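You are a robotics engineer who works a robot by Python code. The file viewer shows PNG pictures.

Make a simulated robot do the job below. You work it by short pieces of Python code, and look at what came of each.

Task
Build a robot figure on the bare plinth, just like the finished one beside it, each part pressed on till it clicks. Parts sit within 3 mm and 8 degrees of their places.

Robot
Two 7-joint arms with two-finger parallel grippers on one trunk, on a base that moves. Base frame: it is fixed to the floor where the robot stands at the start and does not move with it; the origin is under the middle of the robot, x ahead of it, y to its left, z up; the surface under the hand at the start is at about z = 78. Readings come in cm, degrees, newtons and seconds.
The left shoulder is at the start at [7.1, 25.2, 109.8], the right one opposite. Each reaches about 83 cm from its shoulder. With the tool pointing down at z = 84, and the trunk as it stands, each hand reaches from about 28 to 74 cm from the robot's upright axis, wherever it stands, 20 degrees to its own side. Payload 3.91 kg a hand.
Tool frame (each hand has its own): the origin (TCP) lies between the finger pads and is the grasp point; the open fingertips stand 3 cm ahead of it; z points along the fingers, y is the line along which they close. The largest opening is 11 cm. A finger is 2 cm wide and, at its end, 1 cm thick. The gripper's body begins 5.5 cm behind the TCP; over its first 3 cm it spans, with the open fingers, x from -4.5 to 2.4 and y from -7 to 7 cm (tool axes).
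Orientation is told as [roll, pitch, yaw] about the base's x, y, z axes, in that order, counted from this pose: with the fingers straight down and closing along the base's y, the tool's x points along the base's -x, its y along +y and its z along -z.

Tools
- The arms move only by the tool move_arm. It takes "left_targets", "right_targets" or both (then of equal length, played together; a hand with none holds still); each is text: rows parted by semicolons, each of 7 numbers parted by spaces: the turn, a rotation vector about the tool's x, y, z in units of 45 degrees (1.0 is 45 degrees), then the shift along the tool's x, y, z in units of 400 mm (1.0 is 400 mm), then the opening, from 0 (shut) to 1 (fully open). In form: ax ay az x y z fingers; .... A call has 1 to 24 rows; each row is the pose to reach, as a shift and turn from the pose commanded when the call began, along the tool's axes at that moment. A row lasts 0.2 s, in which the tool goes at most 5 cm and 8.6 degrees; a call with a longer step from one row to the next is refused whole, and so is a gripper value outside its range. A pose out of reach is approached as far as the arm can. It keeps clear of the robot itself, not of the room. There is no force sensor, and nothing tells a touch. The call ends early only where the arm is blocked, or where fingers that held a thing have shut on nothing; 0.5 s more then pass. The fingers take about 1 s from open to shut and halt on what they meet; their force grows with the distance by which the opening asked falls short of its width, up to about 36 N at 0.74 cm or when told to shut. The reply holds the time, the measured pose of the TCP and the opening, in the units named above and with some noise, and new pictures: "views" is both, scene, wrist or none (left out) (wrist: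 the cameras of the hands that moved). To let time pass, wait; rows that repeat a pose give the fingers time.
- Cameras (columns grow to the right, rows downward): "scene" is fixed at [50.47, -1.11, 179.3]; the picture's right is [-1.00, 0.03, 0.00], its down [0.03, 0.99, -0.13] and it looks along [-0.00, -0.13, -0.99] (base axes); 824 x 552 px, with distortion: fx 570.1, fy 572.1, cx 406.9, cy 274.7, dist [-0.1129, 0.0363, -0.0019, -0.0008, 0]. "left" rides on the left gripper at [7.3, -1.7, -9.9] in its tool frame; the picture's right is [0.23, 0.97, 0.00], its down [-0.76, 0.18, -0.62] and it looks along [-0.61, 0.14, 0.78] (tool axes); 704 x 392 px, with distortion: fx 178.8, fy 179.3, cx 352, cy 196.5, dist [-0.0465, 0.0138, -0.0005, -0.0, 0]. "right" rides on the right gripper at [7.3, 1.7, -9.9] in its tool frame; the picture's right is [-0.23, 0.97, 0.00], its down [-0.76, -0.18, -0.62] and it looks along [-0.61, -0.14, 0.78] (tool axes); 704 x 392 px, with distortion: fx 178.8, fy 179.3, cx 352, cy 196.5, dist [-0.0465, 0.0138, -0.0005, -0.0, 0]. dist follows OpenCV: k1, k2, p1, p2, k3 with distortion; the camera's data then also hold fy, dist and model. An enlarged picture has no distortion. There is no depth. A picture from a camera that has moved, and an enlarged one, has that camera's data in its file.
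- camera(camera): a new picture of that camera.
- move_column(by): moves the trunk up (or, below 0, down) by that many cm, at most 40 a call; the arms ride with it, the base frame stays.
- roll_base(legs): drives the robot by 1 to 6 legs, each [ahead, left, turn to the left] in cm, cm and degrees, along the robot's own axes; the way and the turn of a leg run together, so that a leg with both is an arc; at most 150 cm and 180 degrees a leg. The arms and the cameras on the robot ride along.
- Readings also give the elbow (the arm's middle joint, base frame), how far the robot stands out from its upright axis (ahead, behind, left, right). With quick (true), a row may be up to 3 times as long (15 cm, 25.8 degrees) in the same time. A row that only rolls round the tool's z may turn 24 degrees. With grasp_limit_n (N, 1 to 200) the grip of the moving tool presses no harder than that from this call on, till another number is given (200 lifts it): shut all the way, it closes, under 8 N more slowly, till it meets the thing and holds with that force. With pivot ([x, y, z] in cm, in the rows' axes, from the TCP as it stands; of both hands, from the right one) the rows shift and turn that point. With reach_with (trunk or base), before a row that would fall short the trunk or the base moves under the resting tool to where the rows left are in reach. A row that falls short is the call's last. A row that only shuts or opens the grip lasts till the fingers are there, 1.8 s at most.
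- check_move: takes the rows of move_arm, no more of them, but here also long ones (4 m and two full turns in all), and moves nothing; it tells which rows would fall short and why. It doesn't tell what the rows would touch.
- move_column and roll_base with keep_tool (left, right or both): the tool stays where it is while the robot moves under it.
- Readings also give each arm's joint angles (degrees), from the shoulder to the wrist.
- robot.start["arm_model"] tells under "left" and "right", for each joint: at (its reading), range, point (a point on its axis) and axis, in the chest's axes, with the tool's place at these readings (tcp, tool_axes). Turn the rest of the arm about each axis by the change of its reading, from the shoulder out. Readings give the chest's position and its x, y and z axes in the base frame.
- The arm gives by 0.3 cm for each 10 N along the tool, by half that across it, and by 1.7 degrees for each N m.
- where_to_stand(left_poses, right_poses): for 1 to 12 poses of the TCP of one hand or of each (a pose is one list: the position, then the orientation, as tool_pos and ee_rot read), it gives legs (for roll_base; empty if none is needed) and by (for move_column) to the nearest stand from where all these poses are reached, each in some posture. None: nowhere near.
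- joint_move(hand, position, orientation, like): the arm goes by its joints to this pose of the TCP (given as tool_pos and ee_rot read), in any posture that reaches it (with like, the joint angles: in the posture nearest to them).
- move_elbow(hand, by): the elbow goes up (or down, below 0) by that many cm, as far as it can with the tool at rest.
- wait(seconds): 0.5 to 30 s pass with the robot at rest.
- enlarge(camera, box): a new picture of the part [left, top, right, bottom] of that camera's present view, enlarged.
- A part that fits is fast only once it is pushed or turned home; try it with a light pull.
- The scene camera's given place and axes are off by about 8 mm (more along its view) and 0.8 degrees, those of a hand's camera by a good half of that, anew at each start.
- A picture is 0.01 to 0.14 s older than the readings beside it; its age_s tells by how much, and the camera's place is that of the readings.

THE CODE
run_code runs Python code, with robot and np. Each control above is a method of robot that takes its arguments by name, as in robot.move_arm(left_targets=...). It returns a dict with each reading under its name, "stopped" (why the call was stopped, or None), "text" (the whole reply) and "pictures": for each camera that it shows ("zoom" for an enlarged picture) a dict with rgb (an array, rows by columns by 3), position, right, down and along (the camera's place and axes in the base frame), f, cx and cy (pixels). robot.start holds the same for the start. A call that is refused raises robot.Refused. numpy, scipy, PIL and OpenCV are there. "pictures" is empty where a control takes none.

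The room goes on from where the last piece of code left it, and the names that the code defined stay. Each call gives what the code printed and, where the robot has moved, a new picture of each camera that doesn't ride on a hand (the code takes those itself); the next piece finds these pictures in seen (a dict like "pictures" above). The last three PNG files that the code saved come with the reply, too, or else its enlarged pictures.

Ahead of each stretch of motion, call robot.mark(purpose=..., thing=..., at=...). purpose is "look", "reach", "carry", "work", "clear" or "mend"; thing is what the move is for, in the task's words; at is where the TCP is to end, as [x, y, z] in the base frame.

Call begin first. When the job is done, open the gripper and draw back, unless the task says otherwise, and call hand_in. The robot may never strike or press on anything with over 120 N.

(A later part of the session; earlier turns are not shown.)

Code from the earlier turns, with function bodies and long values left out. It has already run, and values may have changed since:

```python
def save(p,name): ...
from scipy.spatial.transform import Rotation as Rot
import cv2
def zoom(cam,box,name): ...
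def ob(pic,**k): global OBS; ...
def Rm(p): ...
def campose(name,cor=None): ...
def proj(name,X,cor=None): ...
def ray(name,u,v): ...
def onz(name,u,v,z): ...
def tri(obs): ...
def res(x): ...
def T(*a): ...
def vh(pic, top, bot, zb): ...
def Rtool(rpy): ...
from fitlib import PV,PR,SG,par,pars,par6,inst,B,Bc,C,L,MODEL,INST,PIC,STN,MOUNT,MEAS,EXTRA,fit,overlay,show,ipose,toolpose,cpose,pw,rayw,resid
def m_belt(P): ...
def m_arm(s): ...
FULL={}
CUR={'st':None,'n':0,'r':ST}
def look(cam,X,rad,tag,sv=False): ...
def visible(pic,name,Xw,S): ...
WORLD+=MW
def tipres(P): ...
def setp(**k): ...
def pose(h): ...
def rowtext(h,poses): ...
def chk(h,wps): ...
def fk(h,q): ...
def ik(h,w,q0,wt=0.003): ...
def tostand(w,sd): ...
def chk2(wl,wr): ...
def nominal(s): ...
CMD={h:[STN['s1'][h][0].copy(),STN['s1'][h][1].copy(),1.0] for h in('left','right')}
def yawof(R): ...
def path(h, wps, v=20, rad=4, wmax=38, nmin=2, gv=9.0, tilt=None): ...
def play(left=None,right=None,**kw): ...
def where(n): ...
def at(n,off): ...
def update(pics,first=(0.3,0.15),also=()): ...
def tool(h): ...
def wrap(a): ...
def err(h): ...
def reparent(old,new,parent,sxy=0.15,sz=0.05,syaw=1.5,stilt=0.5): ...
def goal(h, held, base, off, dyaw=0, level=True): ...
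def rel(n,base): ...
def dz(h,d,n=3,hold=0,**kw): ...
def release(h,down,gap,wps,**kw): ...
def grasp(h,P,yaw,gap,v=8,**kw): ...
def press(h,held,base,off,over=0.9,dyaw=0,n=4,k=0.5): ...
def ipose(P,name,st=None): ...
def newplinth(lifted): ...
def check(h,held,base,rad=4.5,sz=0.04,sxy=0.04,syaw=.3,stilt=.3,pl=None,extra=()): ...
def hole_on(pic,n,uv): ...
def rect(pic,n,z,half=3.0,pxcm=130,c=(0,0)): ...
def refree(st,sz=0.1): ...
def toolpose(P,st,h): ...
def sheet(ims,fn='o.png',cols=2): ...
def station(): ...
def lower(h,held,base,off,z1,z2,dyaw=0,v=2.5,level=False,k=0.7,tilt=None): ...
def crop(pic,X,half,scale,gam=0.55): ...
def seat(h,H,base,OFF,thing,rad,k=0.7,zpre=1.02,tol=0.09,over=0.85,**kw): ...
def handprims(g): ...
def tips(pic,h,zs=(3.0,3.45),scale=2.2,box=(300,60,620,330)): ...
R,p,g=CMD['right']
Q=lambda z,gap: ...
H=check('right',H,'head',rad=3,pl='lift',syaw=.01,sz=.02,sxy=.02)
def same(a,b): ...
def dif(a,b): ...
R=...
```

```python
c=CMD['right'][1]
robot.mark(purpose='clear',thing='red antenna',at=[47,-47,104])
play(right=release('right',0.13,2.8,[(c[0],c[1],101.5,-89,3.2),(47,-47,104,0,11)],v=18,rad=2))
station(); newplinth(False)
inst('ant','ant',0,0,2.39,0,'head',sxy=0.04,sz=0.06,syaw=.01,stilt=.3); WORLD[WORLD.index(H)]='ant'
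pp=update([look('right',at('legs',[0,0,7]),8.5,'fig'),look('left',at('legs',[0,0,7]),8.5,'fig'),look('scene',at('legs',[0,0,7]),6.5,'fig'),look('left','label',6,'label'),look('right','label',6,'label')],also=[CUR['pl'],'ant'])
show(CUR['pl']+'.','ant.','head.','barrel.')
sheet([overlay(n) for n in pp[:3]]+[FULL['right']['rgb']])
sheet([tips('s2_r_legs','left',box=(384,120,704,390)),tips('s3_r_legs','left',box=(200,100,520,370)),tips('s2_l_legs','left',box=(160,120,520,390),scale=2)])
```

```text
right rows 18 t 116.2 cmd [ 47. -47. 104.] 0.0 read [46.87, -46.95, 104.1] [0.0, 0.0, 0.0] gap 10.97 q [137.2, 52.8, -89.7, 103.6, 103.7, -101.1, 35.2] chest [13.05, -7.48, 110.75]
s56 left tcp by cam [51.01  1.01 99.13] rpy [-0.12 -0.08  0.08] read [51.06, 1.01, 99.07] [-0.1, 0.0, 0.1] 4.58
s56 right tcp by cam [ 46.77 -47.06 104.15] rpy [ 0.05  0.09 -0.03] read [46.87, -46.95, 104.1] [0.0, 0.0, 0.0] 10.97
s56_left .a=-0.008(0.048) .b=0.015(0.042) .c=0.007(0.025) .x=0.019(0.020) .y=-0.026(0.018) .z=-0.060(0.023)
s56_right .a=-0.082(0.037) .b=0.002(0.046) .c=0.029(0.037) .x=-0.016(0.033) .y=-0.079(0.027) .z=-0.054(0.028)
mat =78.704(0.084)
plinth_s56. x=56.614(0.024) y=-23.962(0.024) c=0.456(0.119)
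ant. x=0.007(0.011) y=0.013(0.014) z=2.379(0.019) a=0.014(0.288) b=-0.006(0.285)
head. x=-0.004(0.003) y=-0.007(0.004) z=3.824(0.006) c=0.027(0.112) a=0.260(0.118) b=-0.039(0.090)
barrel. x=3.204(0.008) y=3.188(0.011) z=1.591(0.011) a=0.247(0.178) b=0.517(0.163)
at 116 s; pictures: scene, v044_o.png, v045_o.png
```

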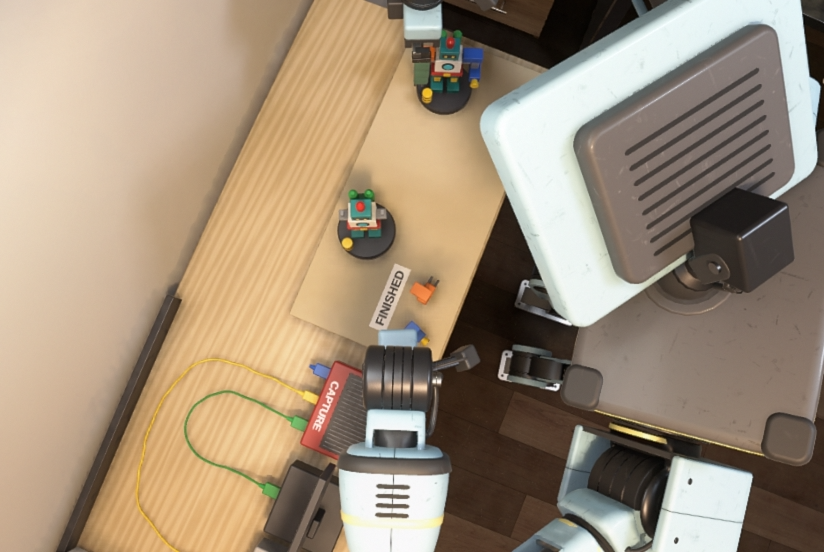

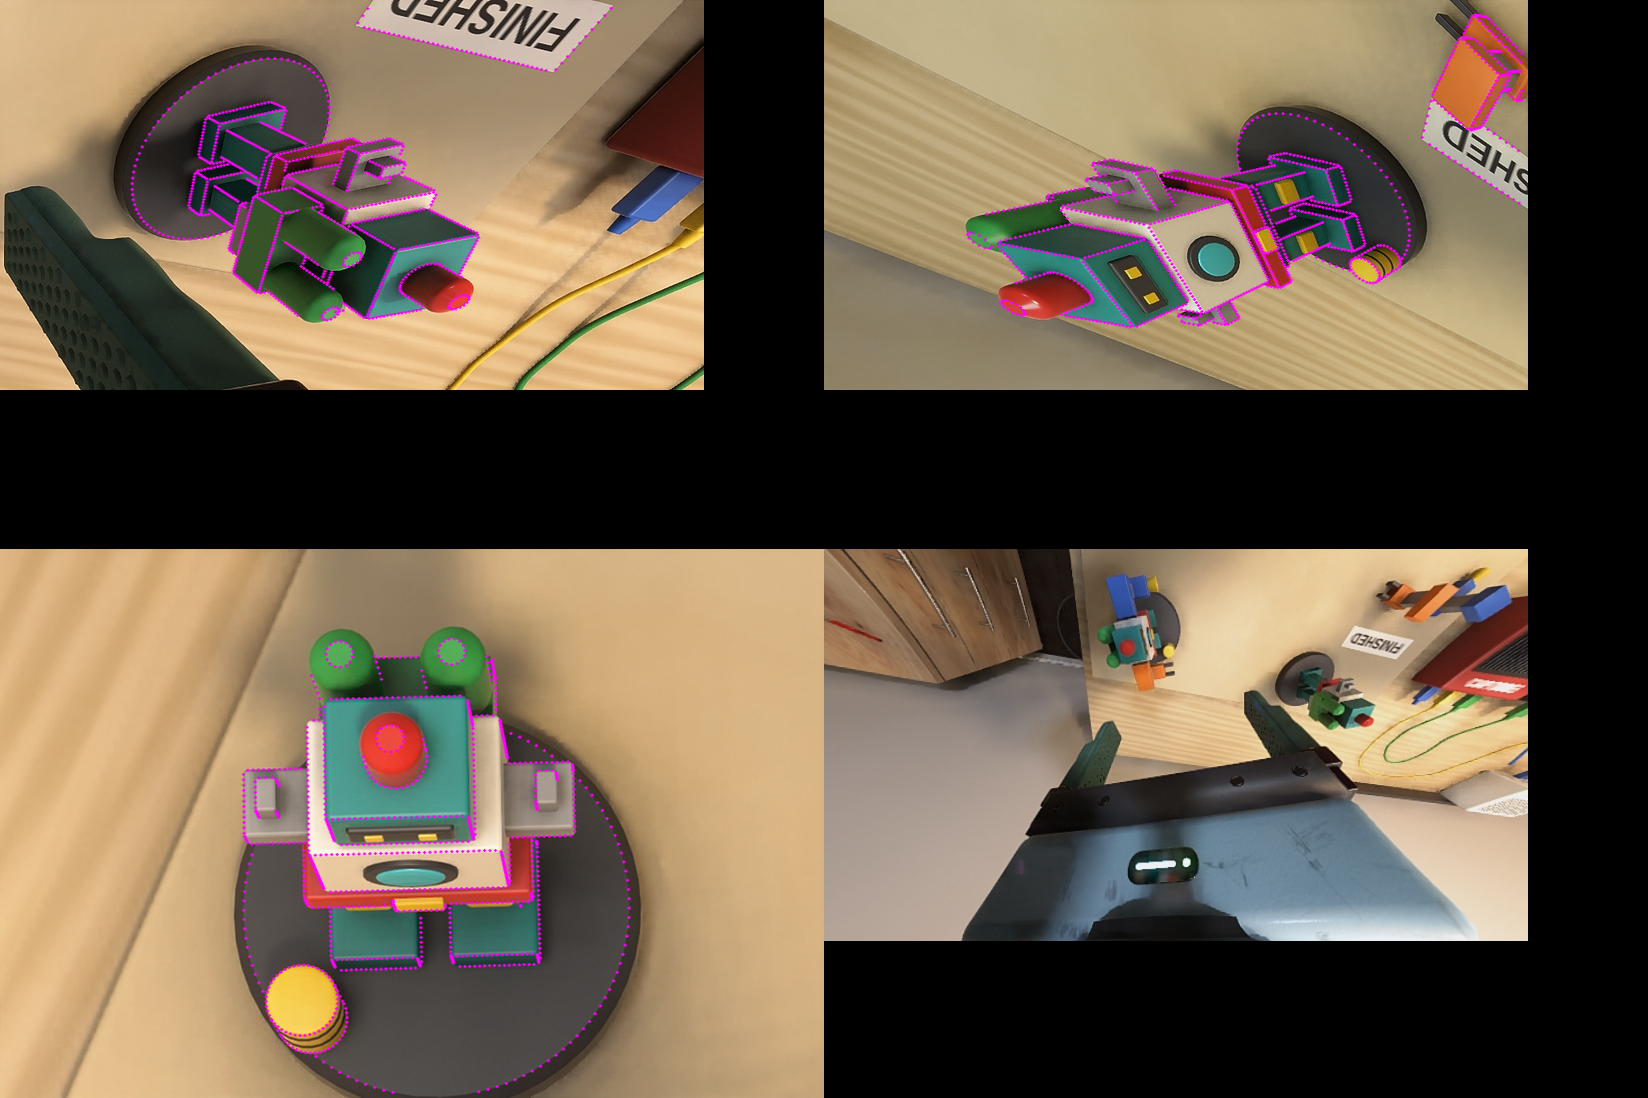

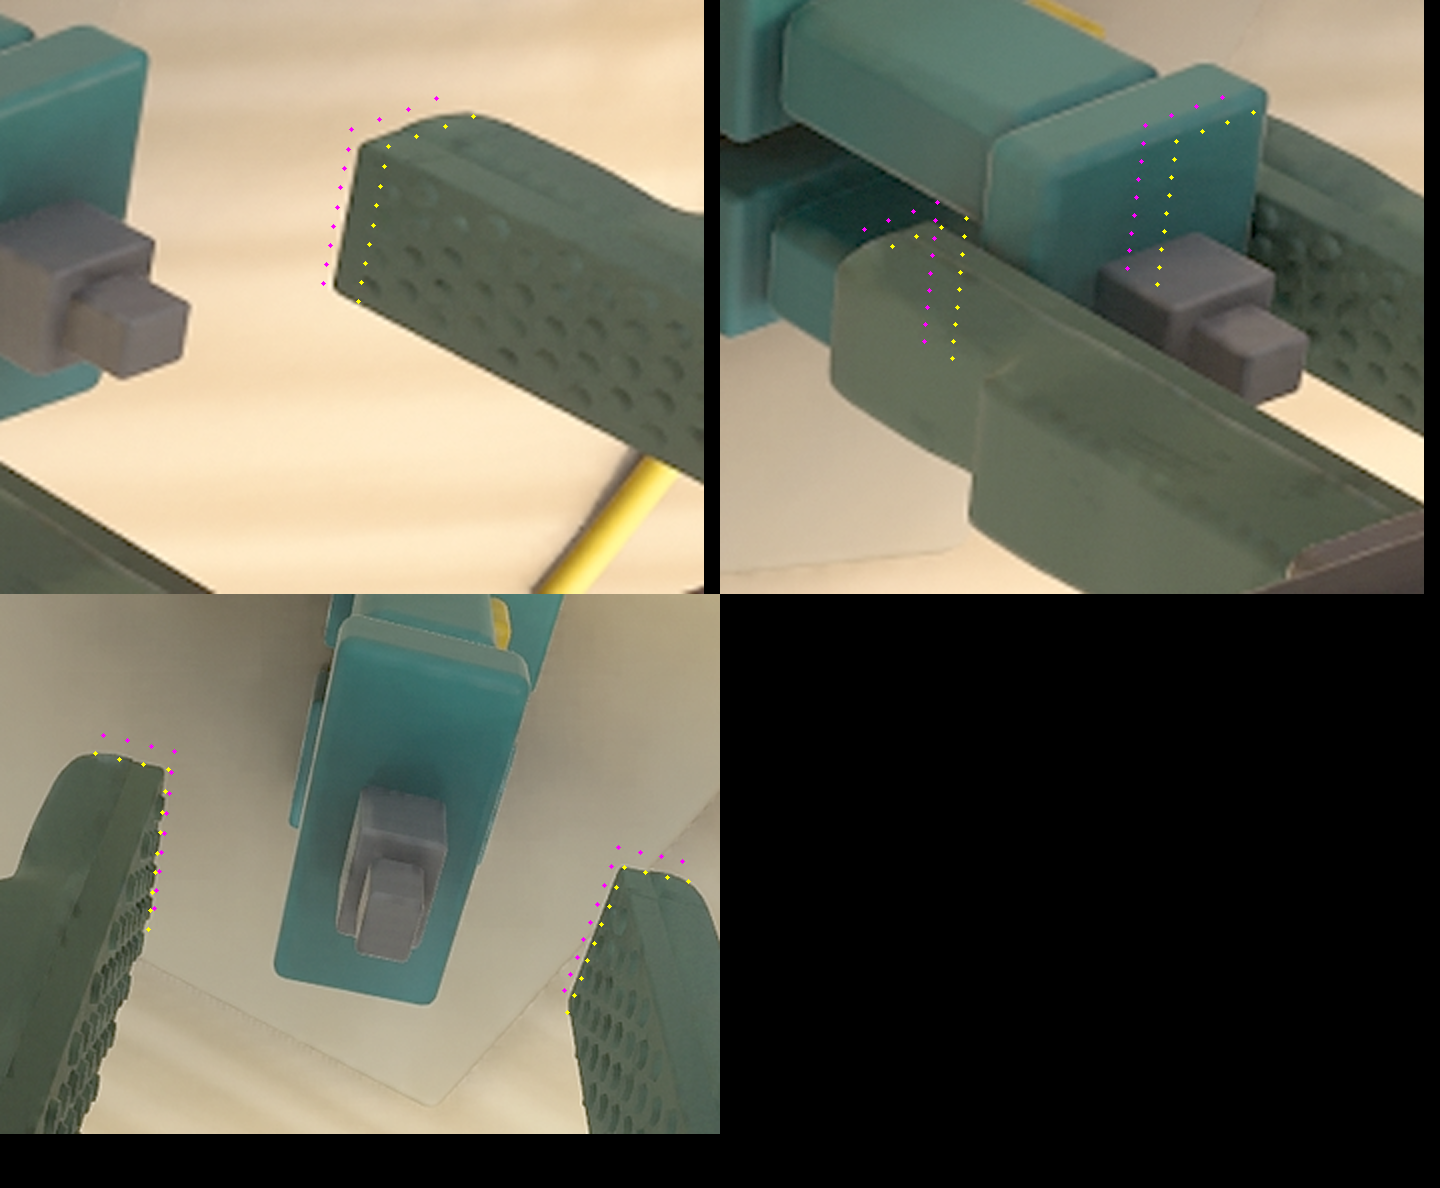

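```python
def handprims(g):
    o=[B(-2.8,2.35,-5.8,5.8,-12,-5.0),B(-5,-2,-2.2,2.2,-12,-5.5)]
    for s in(-1,1):
        for th,z0,z1 in((1.1,0.0,3.5),(1.65,-8,1.2)):
            ya,yb=sorted((s*(g/2+.0),s*(g/2+th+.1))); o.append(B(-1.25,0.85,ya,yb,z0,z1))
    return o
t,e=where('blue0'); P=at('blue0',[0.25,0,7.6])
robot.mark(purpose='reach',thing='blue arm',at=list(P))
play(left=path('left',[(P[0],P[1],P[2]+5.5,e[2],4.2),(P[0],P[1],P[2]+2.3,e[2],4.2)],rad=3,tilt=(0,0)))
station()
pp=update([look('left','blue0',4.5,'blue'),look('left','orange0',4.5,'or'),look('left','label',6,'label'),look('right','blue0',5,'blue'),look('right','label',6,'label')])
print(tool('left'),err('left')); assert np.linalg.norm(err('left')[0])<0.6
t,e=where('blue0'); P=at('blue0',[0.25,0,7.6])
r=grasp('left',P,e[2],3.6,v=6)
station(); reparent('blue0','blueG','left')
pq=update([look('left','blueG',4.5,'blue'),look('right','blueG',5,'blue'),look('left','orange0',4.5,'or'),look('left','label',6,'label'),look('right','label',6,'label')],also=['blueG'])
show('blueG'); print(where('blueG'),err('left'))
sheet([overlay(n) for n in [pp[0],pp[3]]+pq[:2]])
```

```text
left rows 10 t 118.6 cmd [49.66 -5.13 88.6 ] 45.1 read [49.79, -5.14, 88.7] [0.1, 0.0, 45.0] gap 4.27 q [134.0, 35.7, -109.2, 124.9, -86.7, 74.7, -31.2] chest [13.2, -7.46, 110.72]
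s57 left tcp by cam [49.77 -5.21 88.73] rpy [ 0.09  0.01 45.04] read [49.79, -5.14, 88.7] [0.1, 0.0, 45.0] 4.27
s57 right tcp by cam [ 46.86 -47.04 103.9 ] rpy [ 0.13  0.13 -0.02] read [46.89, -47.08, 103.96] [0.0, 0.0, 0.0] 10.97
s57_left .a=0.021(0.048) .b=0.002(0.048) .c=-0.038(0.036) .x=-0.030(0.017) .y=-0.100(0.018) .z=-0.081(0.016)
s57_right .a=-0.037(0.047) .b=-0.014(0.054) .c=0.001(0.039) .x=-0.083(0.037) .y=-0.103(0.032) .z=0.007(0.038)
mat =78.709(0.084)
(array([49.71, -5.4 , 88.69]), array([ 0.11, -0.  , 45.01])) (array([ 0.05, -0.26,  0.09]), array([ 0.11, -0.  , -0.1 ]))
left rows 6 t 120.4 cmd [49.61 -4.88 86.26] 45.16 read [49.78, -4.94, 86.28] [0.0, 0.2, 45.0] gap 1.9 q [132.1, 35.5, -111.8, 124.8, -90.1, 72.3, -30.6] chest [13.19, -7.45, 110.76]
s58 left tcp by cam [49.8  -4.92 86.24] rpy [ 0.05  0.18 45.09] read [49.78, -4.94, 86.28] [0.0, 0.2, 45.0] 1.9
s58 right tcp by cam [ 46.88 -47.02 103.93] rpy [ 0.13  0.13 -0.03] read [46.9, -47.07, 104.0] [0.0, 0.0, 0.0] 10.97
s58_left .a=-0.014(0.047) .b=-0.051(0.047) .c=-0.059(0.042) .x=-0.034(0.017) .y=-0.139(0.017) .z=0.046(0.017)
s58_right .a=-0.041(0.052) .b=-0.014(0.056) .c=-0.003(0.043) .x=-0.086(0.038) .y=-0.103(0.036) .z=0.006(0.038)
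mat =78.713(0.084)
blueG .x=-0.285(0.021) .y=0.073(0.015) .z=-7.594(0.028) .c=-0.077(0.365) .a=0.683(0.124) .b=-0.007(0.233)
(array([49.47, -5.31, 78.73]), array([ 0.69,  0.15, 44.95])) (array([ 0.13, -0.26,  0.06]), array([ 0.06,  0.16, -0.13]))
at 120 s; pictures: scene, v046_o.png
```

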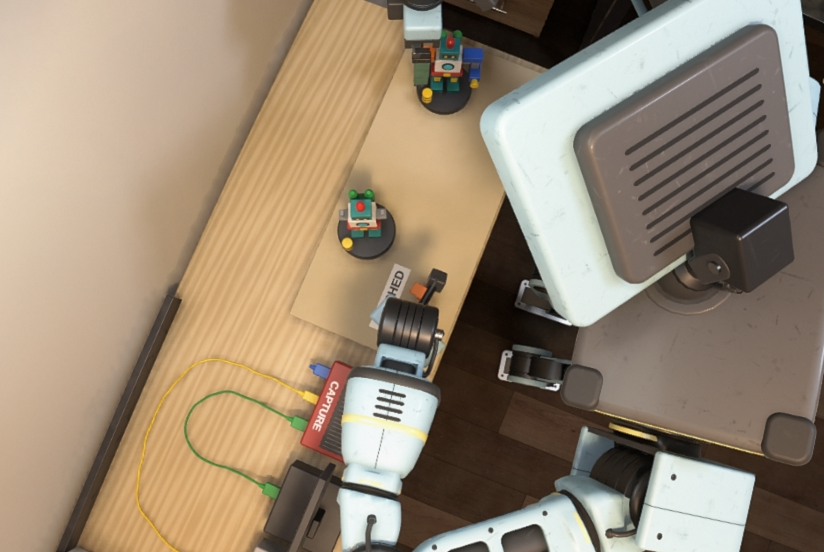

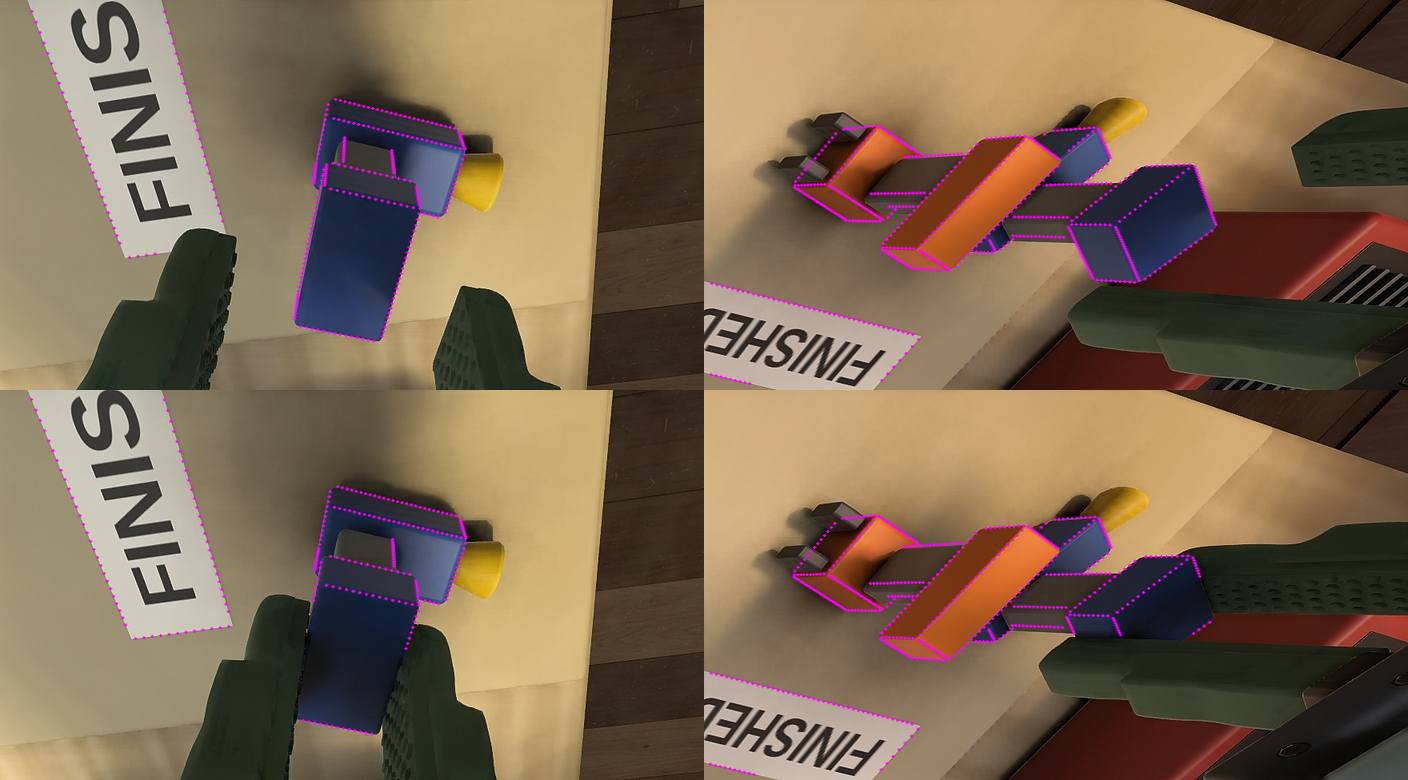

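```python
OFFL=[-4.05,0,-1.70]
P,e=goal('left','blueG','torso',np.add(OFFL,[-0.05,0.06,1.35]),level=False); c=CMD['left'][1]; P[:2]-=np.array([0.0,-0.13])-err('left')[0][:2]; print(P,e)
robot.mark(purpose='carry',thing='blue arm',at=[P[0],P[1],P[2]-1.35])
play(left=path('left',[(c[0],c[1],P[2]+1.0,38,0),(P[0]-1.6,P[1]+4,P[2]+0.8,e[2],0),(P[0]-1.4,P[1],P[2]+0.4,e[2],0),(P[0]-0.15,P[1],P[2]+0.3,e[2],0),(*P,e[2],0)],v=14,rad=[2.4,2,1,0.3],tilt=(0,0.1)))
H=check('left','blueG','torso',rad=4.7,sxy=.08,sz=.06,stilt=.6,extra=[('scene',at('torso',[-4,0,2]),4,'blue')])
```

```text
[ 52.81 -23.86  94.6 ] [-0.05  0.    0.45]
left rows 14 t 123.5 cmd [ 52.81 -23.86  94.6 ] 0.45 read [52.92, -23.88, 94.64] [0.1, 0.2, 0.5] gap 1.9 q [132.7, 5.4, -99.1, 86.7, -76.6, 83.2, -83.2] chest [13.2, -7.45, 110.77]
s59 left tcp by cam [ 52.8  -23.93  94.56] rpy [0.12 0.28 0.61] read [52.92, -23.88, 94.64] [0.1, 0.2, 0.5] 1.9
s59 right tcp by cam [ 46.86 -46.99 103.95] rpy [ 0.12  0.13 -0.02] read [46.89, -47.03, 104.01] [-0.1, 0.0, 0.0] 10.97
s59_left .a=0.014(0.049) .b=0.034(0.049) .c=0.006(0.035) .x=0.096(0.021) .y=0.049(0.022) .z=0.013(0.018)
s59_right .a=-0.122(0.035) .b=-0.048(0.041) .c=0.016(0.032) .x=-0.089(0.028) .y=-0.074(0.024) .z=0.062(0.028)
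mat =78.712(0.084)
blueh34. x=-0.294(0.018) y=0.066(0.014) z=-7.553(0.027) c=-0.227(0.170) a=0.627(0.089) b=-0.130(0.129)
REL ([-4.078, 0.086, -0.354], array([0.87, 0.21, 0.14])) ERR (array([ 0.05, -0.11,  0.01]), array([0.13, 0.22, 0.17]))
at 124 s; pictures: scene, v047_o2.png
```

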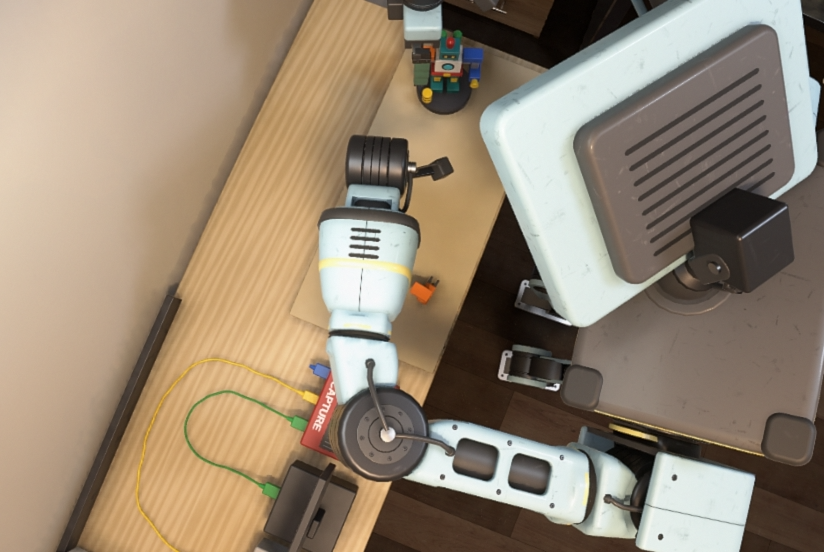

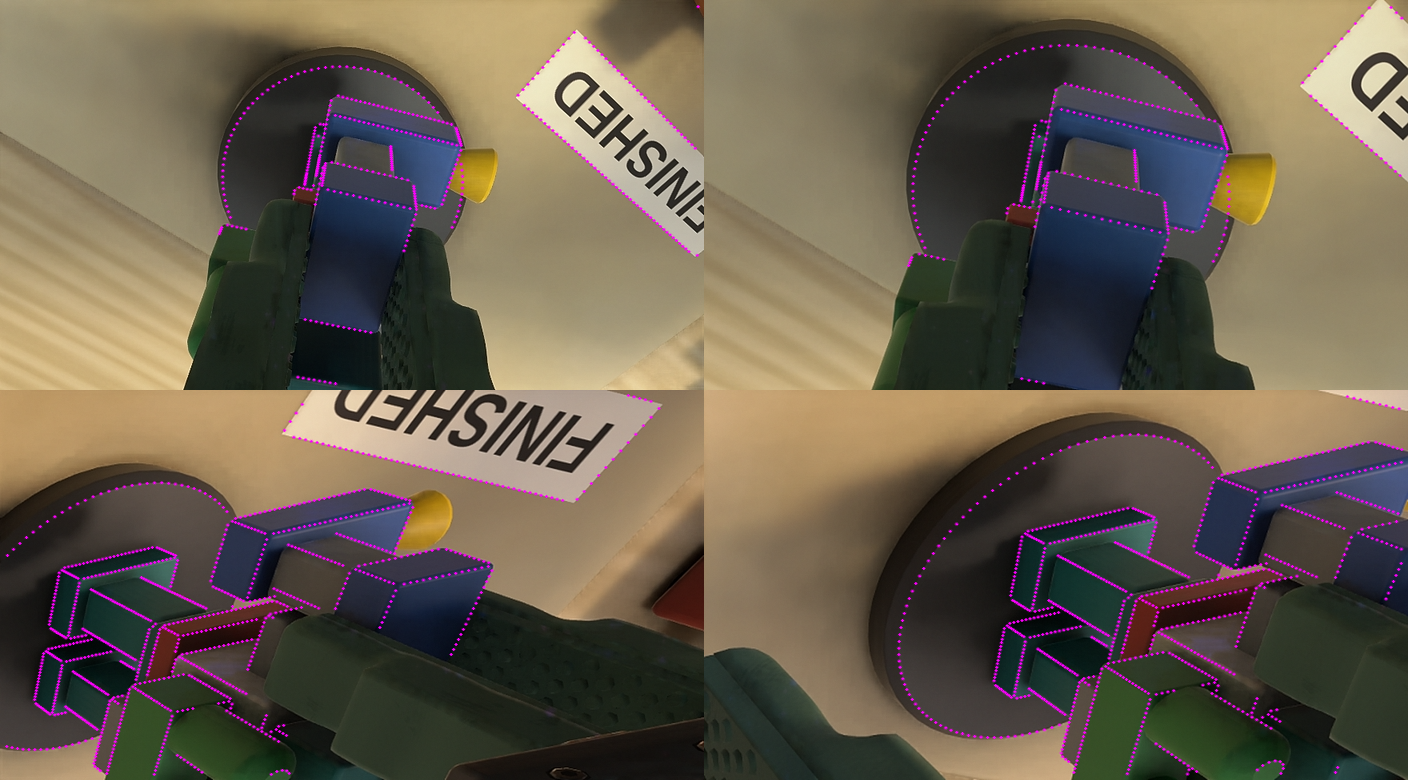

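```python
robot.mark(purpose='work',thing='blue arm: press home on the shoulder bracket',at=list(tool('left')[0]-[0,0,1.35]))
lower('left',H,'torso',OFFL,1.1,0.25,level=True,k=0.8)
H=check('left',H,'torso',rad=4.7,sz=0.08)
d=np.subtract(rel(H,'torso')[0],OFFL)
if d[2]<0.5 and max(abs(d[:2]))<0.1:
    press('left',H,'torso',OFFL,over=0.65-max(0,err('left')[0][2]),n=3)
    H=check('left',H,'torso',rad=4.7,sz=0.1,pl='lift')
```

```text
left rows 5 t 124.9 cmd [ 52.81 -23.84  93.51] 0.34 read [52.99, -23.9, 93.56] [-0.9, -0.3, 0.7] gap 1.9 q [131.8, 6.0, -99.7, 88.1, -78.3, 81.3, -82.2] chest [13.19, -7.45, 110.77]
s60 left tcp by cam [ 52.83 -23.79  93.53] rpy [-0.95 -0.14  0.57] read [52.99, -23.9, 93.56] [-0.9, -0.3, 0.7] 1.9
s60 right tcp by cam [ 46.85 -47.01 103.95] rpy [ 0.14  0.13 -0.03] read [46.87, -47.05, 104.01] [0.0, 0.0, 0.0] 10.97
s60_left .a=0.025(0.053) .b=-0.029(0.051) .c=0.046(0.037) .x=0.036(0.021) .y=-0.045(0.023) .z=-0.058(0.018)
s60_right .a=-0.093(0.035) .b=-0.020(0.042) .c=0.015(0.032) .x=-0.081(0.028) .y=-0.074(0.023) .z=0.039(0.028)
mat =78.716(0.084)
blueh35. x=-0.291(0.017) y=0.062(0.013) z=-7.563(0.026) c=-0.228(0.169) a=0.613(0.085) b=-0.094(0.123)
REL ([-4.039, -0.015, -1.468], array([-0.21, -0.25,  0.14])) ERR (array([ 0.02, -0.09,  0.  ]), array([-0.06, -0.06,  0.27]))
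left rows 3 t 125.7 cmd [ 52.81 -23.83  92.63] 0.34 read [52.92, -23.89, 93.32] [-0.8, -0.3, 0.7] gap 1.9 q [131.5, 5.9, -99.8, 87.8, -78.5, 81.3, -82.3] chest [12.97, -7.45, 110.81]
s61 left tcp by cam [ 52.86 -23.79  93.17] rpy [-0.81 -0.3   0.59] read [52.92, -23.89, 93.32] [-0.8, -0.3, 0.7] 1.9
s61 right tcp by cam [ 46.75 -47.02 104.07] rpy [0.01 0.03 0.03] read [46.89, -46.95, 104.04] [-0.1, 0.0, 0.0] 10.97
s61_left .a=-0.003(0.057) .b=0.064(0.054) .c=0.040(0.045) .x=-0.023(0.022) .y=-0.065(0.026) .z=0.081(0.021)
s61_right .a=-0.012(0.048) .b=-0.005(0.055) .c=-0.054(0.043) .x=-0.077(0.035) .y=-0.032(0.033) .z=-0.003(0.036)
mat =78.715(0.084)
blueh36. x=-0.293(0.016) y=0.063(0.013) z=-7.551(0.027) c=-0.227(0.169) a=0.598(0.087) b=-0.072(0.125)
plinth_s61. x=56.625(0.027) y=-23.956(0.029) z=-0.013(0.030) c=0.513(0.205) a=-0.059(0.092) b=-0.229(0.092)
REL ([-4.052, -0.035, -1.651], array([-0.05, -0.07,  0.13])) ERR (array([-0.01, -0.13,  0.66]), array([ 0.05, -0.13,  0.29]))
at 126 s; pictures: scene, v048_o2.png, v049_o2.png
```

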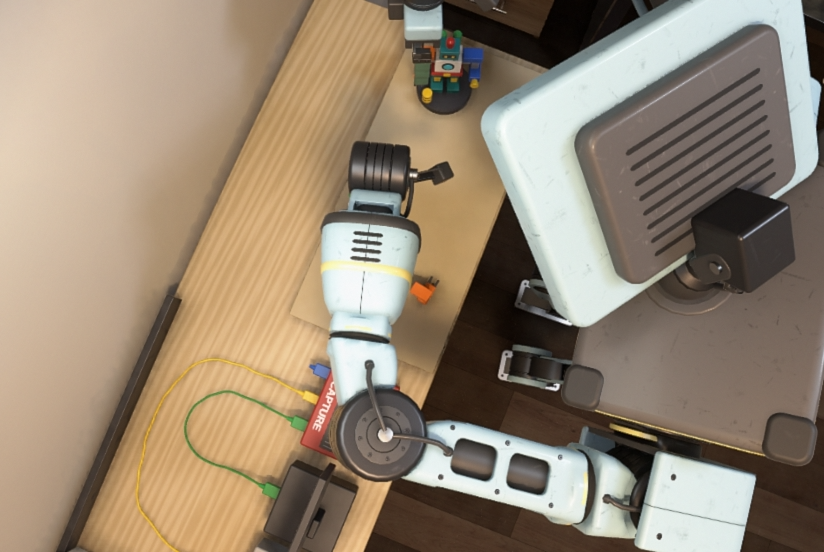

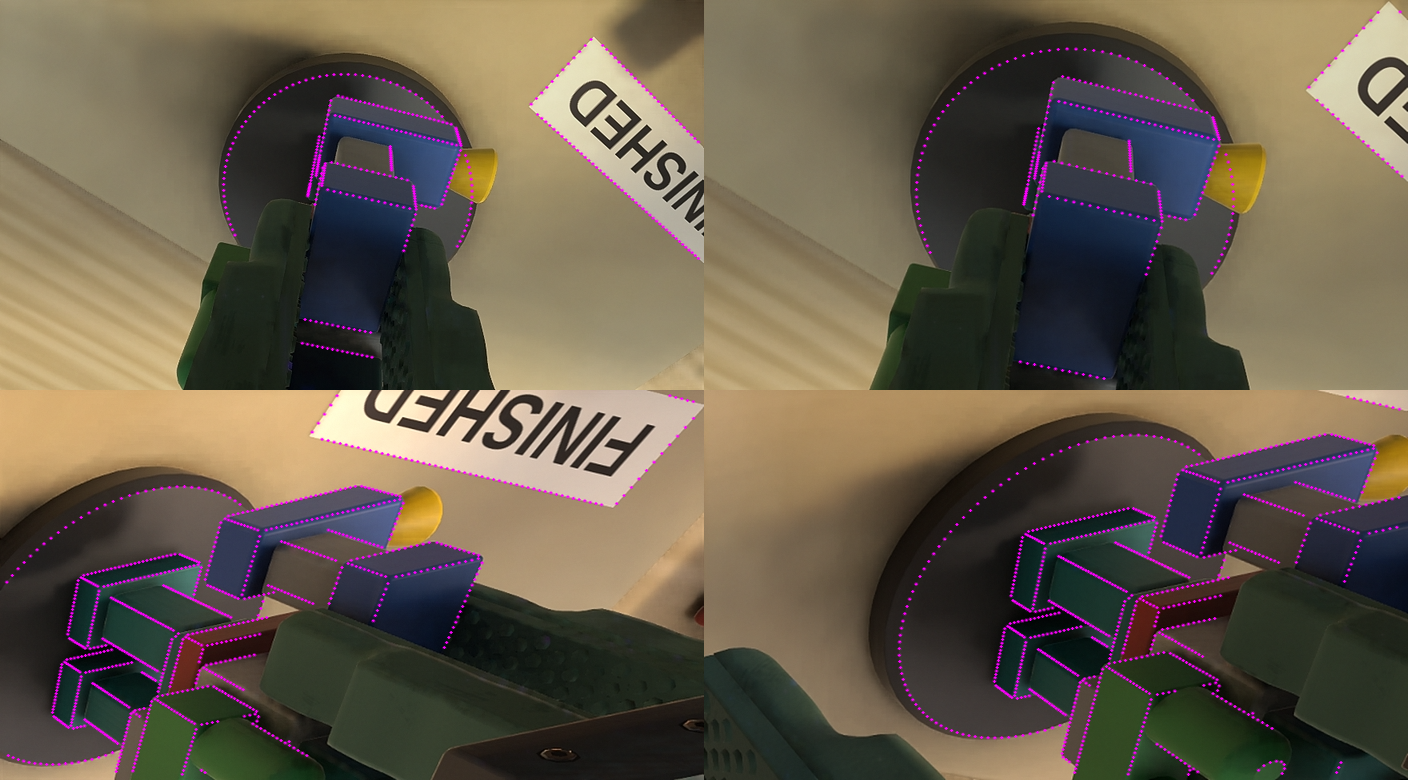

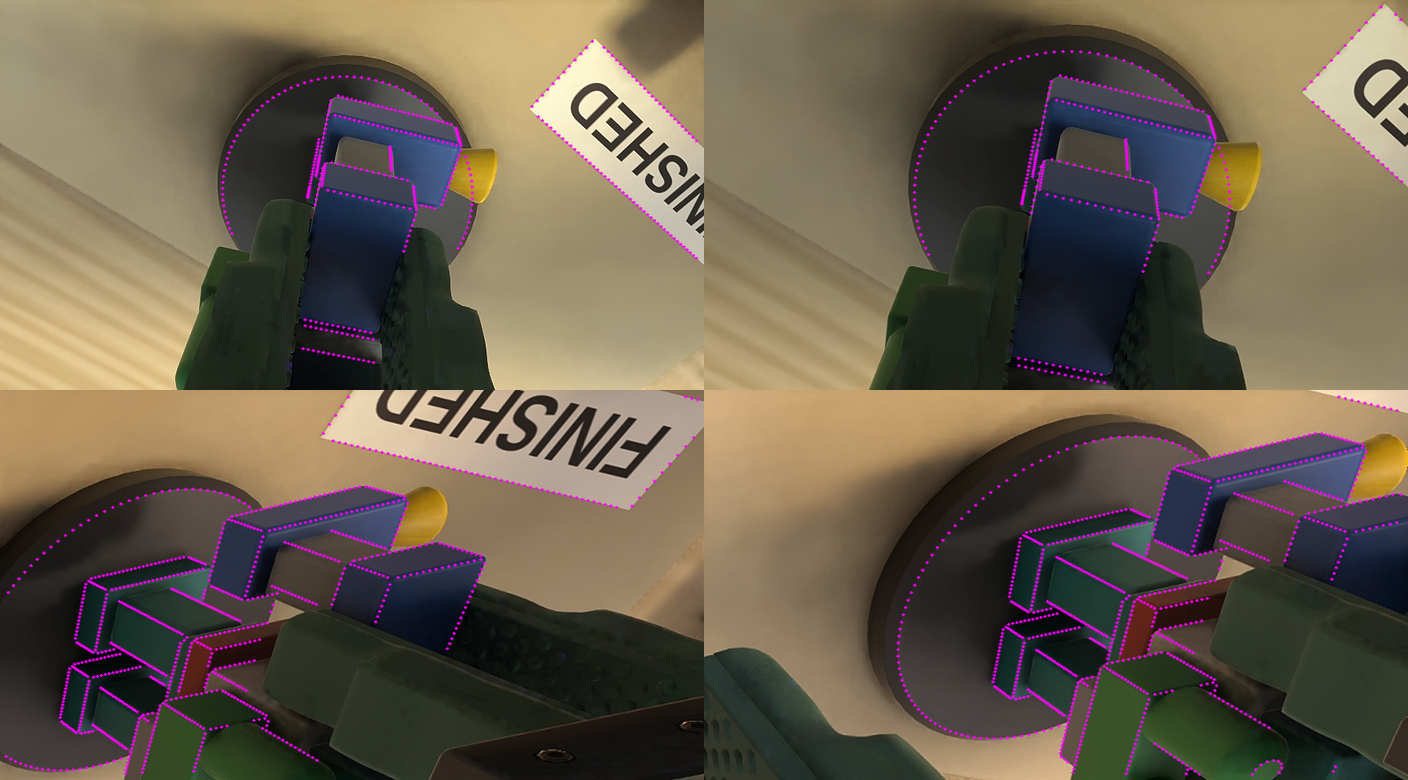

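```python
robot.mark(purpose='work',thing='blue arm: check with a light pull',at=list(tool('left')[0]))
dz('left',0.66+0.24,3)
H=check('left',H,'torso',rad=4.7,pl='lift')
RB=Rtool([0,20,90.5]); TIPC=np.array([-0.2,0.01,3.43])
PB=at('PL',[3.2,3.2,1.6+1.1])-RB@TIPC; print(PB)
print(robot.check_move(left_targets=rowtext('left',[(Rtool([0,0,0]),[52.8,-23.8,96.5],.4),(Rtool([0,7,35]),[55,-16,96],.4),(RB,PB-3*RB[:,2],.4),(RB,PB,.4),(RB,PB-6*RB[:,2],.4),(Rtool([0,0,147]),[47.9,-12.2,92],.4),(Rtool([0,0,147]),[47.9,-12.2,86.3],.4),(Rtool([0,0,70]),[58,-12,95],.4),(Rtool([0,0,0]),[62,-20,95.5],.4),(Rtool([0,0,0]),[61.5,-24,95],.4),(Rtool([0,0,0]),[60,-24,92.5],.4),(Rtool([0,0,0]),[60,-24,99],.4)]))['text'])
```

```text
left rows 3 t 126.7 cmd [ 52.81 -23.83  93.53] 0.34 read [52.78, -23.92, 93.45] [-0.9, -0.2, 0.5] gap 1.9 q [131.6, 6.0, -99.5, 88.0, -78.2, 81.4, -82.3] chest [13.16, -7.53, 110.69]
s62 left tcp by cam [ 52.84 -23.86  93.4 ] rpy [-0.86  0.02  0.6 ] read [52.78, -23.92, 93.45] [-0.9, -0.2, 0.5] 1.9
s62 right tcp by cam [ 46.72 -46.94 103.95] rpy [ 0.07  0.09 -0.07] read [46.97, -47.02, 103.97] [0.0, 0.0, 0.0] 10.97
s62_left .a=0.012(0.056) .b=-0.003(0.054) .c=-0.017(0.045) .x=-0.014(0.021) .y=0.011(0.025) .z=0.001(0.021)
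s62_right .a=-0.021(0.047) .b=-0.003(0.054) .c=0.005(0.044) .x=0.014(0.035) .y=-0.136(0.032) .z=0.045(0.035)
mat =78.715(0.084)
blueh37. x=-0.300(0.016) y=0.059(0.013) z=-7.543(0.023) c=-0.247(0.167) a=0.587(0.085) b=-0.087(0.122)
plinth_s62. x=56.562(0.027) y=-23.983(0.028) z=0.143(0.029) c=0.515(0.198) a=-0.199(0.089) b=-0.056(0.089)
REL ([-4.054, -0.028, -1.65], array([ 0.04, -0.01,  0.06])) ERR (array([-0.01, -0.12, -0.08]), array([0.02, 0.12, 0.25]))
[ 59.73 -19.76  84.84]
every row is in reach
at 127 s; pictures: scene, v050_o2.png
```

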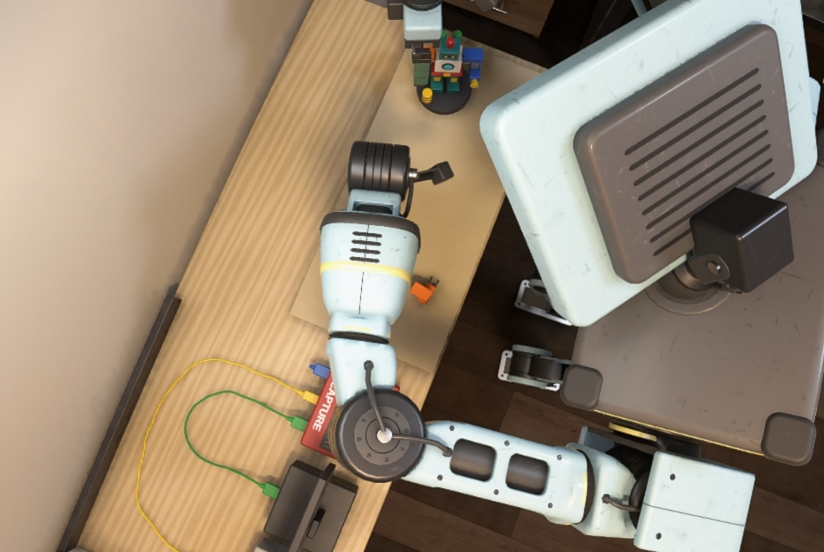

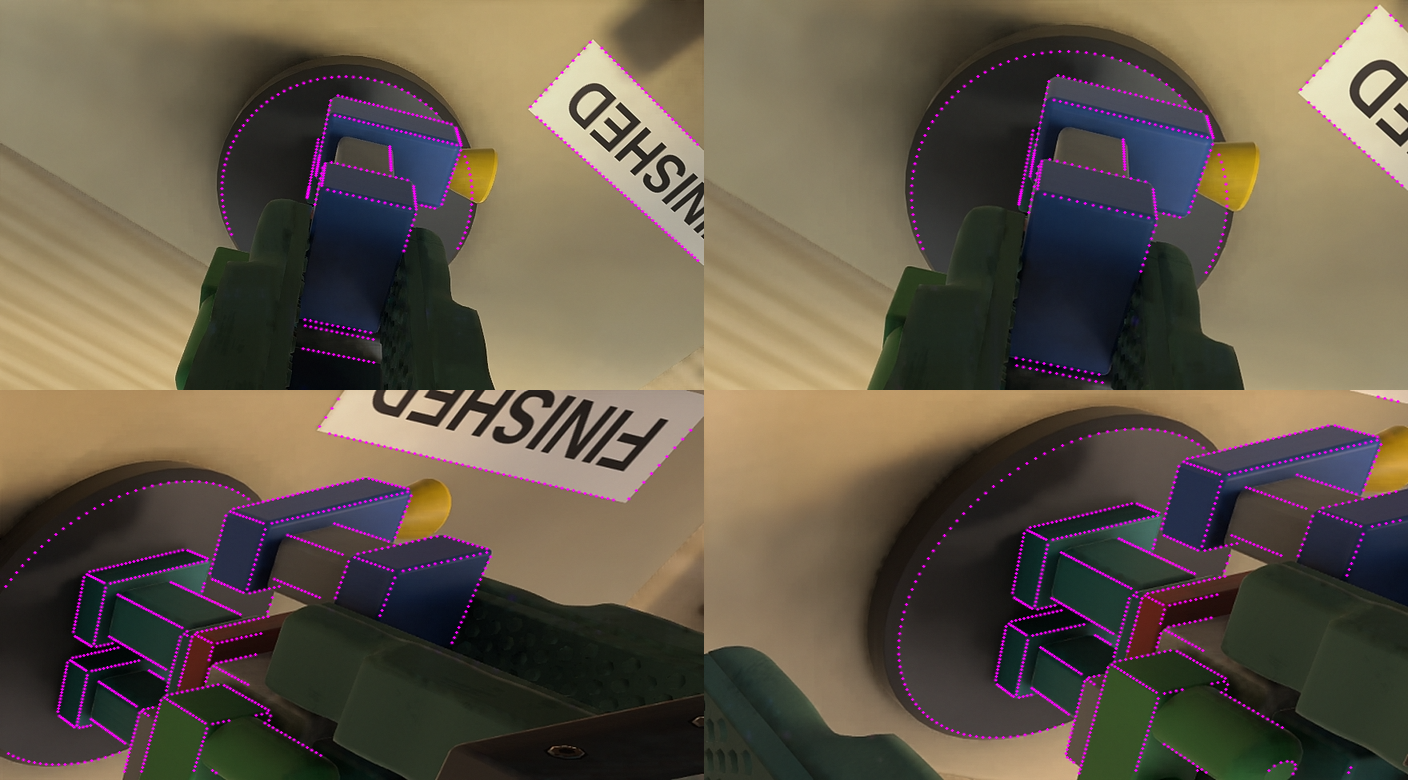

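```python
def boxpts(lo,hi,s=0.7):
    g=[np.linspace(a,b,max(2,int((b-a)/s)+2)) for a,b in zip(lo,hi)]; X=np.stack(np.meshgrid(*g),-1).reshape(-1,3)
    return X[(np.isclose(X,lo)|np.isclose(X,hi)).any(1)]
def clearance(h,rows,names,held=None):
    out=[]; s=-1 if h=='left' else 1; Rt,tt=toolpose(PV,CUR['st'],h)
    for R,p,g in rows:
        pr=handprims(max(g*11,1.9))+[B(5.5,9.8,s*1.7-1.9,s*1.7+1.9,-13.3,-8.6),B(2,7,-1,1,-15,-11.5)]
        X=np.concatenate([boxpts(q[1],q[2]) for q in pr])
        if held:
            Ro,to=ipose(PV,held,CUR['st']); X=np.r_[X,(np.concatenate([boxpts(q[1],q[2],.3) for q in MODEL[INST[held]['model']](PV)])@Ro.T+to-tt)@Rt]
        X=X@R.T+p; best=(99,'')
        for n in names:
            Ro,to=ipose(PV,n,CUR['st']); Y=(X-to)@Ro
            for q in MODEL[INST[n]['model']](PV):
                lo,hi=(q[1],q[2]) if q[0]=='box' else (q[1]-[q[2][0],q[2][0],0],np.r_[q[1][:2]+q[2][0],q[2][2]])
                best=min(best,(round(float(np.linalg.norm(np.maximum(0,np.maximum(lo-Y,Y-hi)),axis=1).min()),2),n))
        out.append(best)
    return out
c=CMD['left'][1]; PB=PB-[0,0,0.14]; PRE=PB-2.5*RB[:,2]
rows1=release('left',0.24,3.4,[(c[0]-0.4,c[1],96.4,0.3,3.6)],v=14,tilt=(0,0))
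keep=CMD['left']; CMD['left']=list(rows1[-1])
rows2=path('left',[(52.6,-17,97,18,3.6),(PRE[0],PRE[1]+3,93,84,3.6),(*PRE,90.5,3.6)],rad=[3,2.5],wmax=36,tilt=(0,20)); CMD['left']=keep
FIG=['legs','belt','torso','head','ant','pack','barrel']
cl=clearance('left',rows1+rows2,FIG+[H,'orange0']); print(cl)
assert min(cl[len(rows1):])[0]>0.5
robot.mark(purpose='clear',thing='blue arm',at=list(rows1[-1][1]))
play(left=rows1)
robot.mark(purpose='reach',thing='yellow barrel (to press it till it clicks)',at=list(PB))
play(left=rows2)
station(); newplinth(False)
inst('blue','blue',-4.05,0,-1.66,0,'torso',sxy=0.04,sz=0.06,syaw=1,stilt=.3); WORLD[WORLD.index(H)]='blue'
pp=update([look('left','barrel',4,'barrel'),look('right',at('legs',[0,0,7]),9,'fig'),look('left',CUR['pl'],6,'plinth'),look('left','label',6,'label'),look('right','label',6,'label')],also=[CUR['pl'],'blue'])
show(CUR['pl']+'.','blue.','barrel.'); print(tool('left'),err('left'))
sheet([overlay(n) for n in pp[:3]]+[FULL['left']['rgb']])
```

```text
[(0.0, 'blueh37'), (0.29, 'torso'), (0.41, 'torso'), (0.81, 'pack'), (0.9, 'pack'), (0.84, 'pack'), (0.99, 'head'), (0.86, 'head'), (1.95, 'head'), (2.33, 'head'), (2.47, 'head'), (2.65, 'head'), (2.77, 'torso'), (2.9, 'torso'), (3.12, 'torso'), (3.56, 'torso'), (4.08, 'torso'), (4.36, 'torso'), (3.61, 'belt'), (2.32, 'belt'), (1.63, 'barrel'), (1.25, 'barrel')]
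left rows 5 t 128.4 cmd [ 52.41 -23.83  96.4 ] 0.3 read [52.56, -23.87, 96.53] [0.0, -0.1, 0.5] gap 3.42 q [135.2, 5.3, -98.5, 87.0, -74.6, 84.0, -82.9] chest [13.14, -7.47, 110.7]
left rows 17 t 132.2 cmd [ 59.72 -18.9   87.05] 90.5 read [59.91, -18.92, 87.06] [0.2, 19.9, 90.8] gap 3.42 q [127.7, 23.4, -108.1, 95.5, -83.1, 54.5, -2.7] chest [13.15, -7.48, 110.65]
s63 left tcp by cam [ 59.88 -18.86  87.24] rpy [ 0.22 20.   90.82] read [59.91, -18.92, 87.06] [0.2, 19.9, 90.8] 3.42
s63 right tcp by cam [ 46.72 -46.94 103.94] rpy [ 0.06  0.08 -0.06] read [46.97, -47.02, 103.96] [-0.1, 0.0, 0.0] 10.97
s63_left .a=-0.029(0.039) .b=-0.105(0.043) .c=-0.072(0.062) .x=0.093(0.025) .y=-0.025(0.026) .z=-0.109(0.016)
s63_right .a=-0.034(0.040) .b=0.034(0.049) .c=0.041(0.048) .x=0.043(0.038) .y=-0.115(0.034) .z=0.064(0.030)
mat =78.721(0.084)
plinth_s63. x=56.621(0.026) y=-23.994(0.026) c=0.450(0.129)
blue. x=-4.040(0.012) y=-0.012(0.013) z=-1.674(0.015) c=0.152(0.320) a=-0.019(0.167) b=0.004(0.166)
barrel. x=3.201(0.007) y=3.186(0.010) z=1.585(0.011) a=0.282(0.173) b=0.543(0.159)
(array([ 59.95, -18.99,  87.17]), array([ 0.1 , 20.03, 90.71])) (array([ 0.23, -0.08,  0.12]), array([0.1 , 0.03, 0.21]))
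at 132 s; pictures: scene, v051_o.png
```

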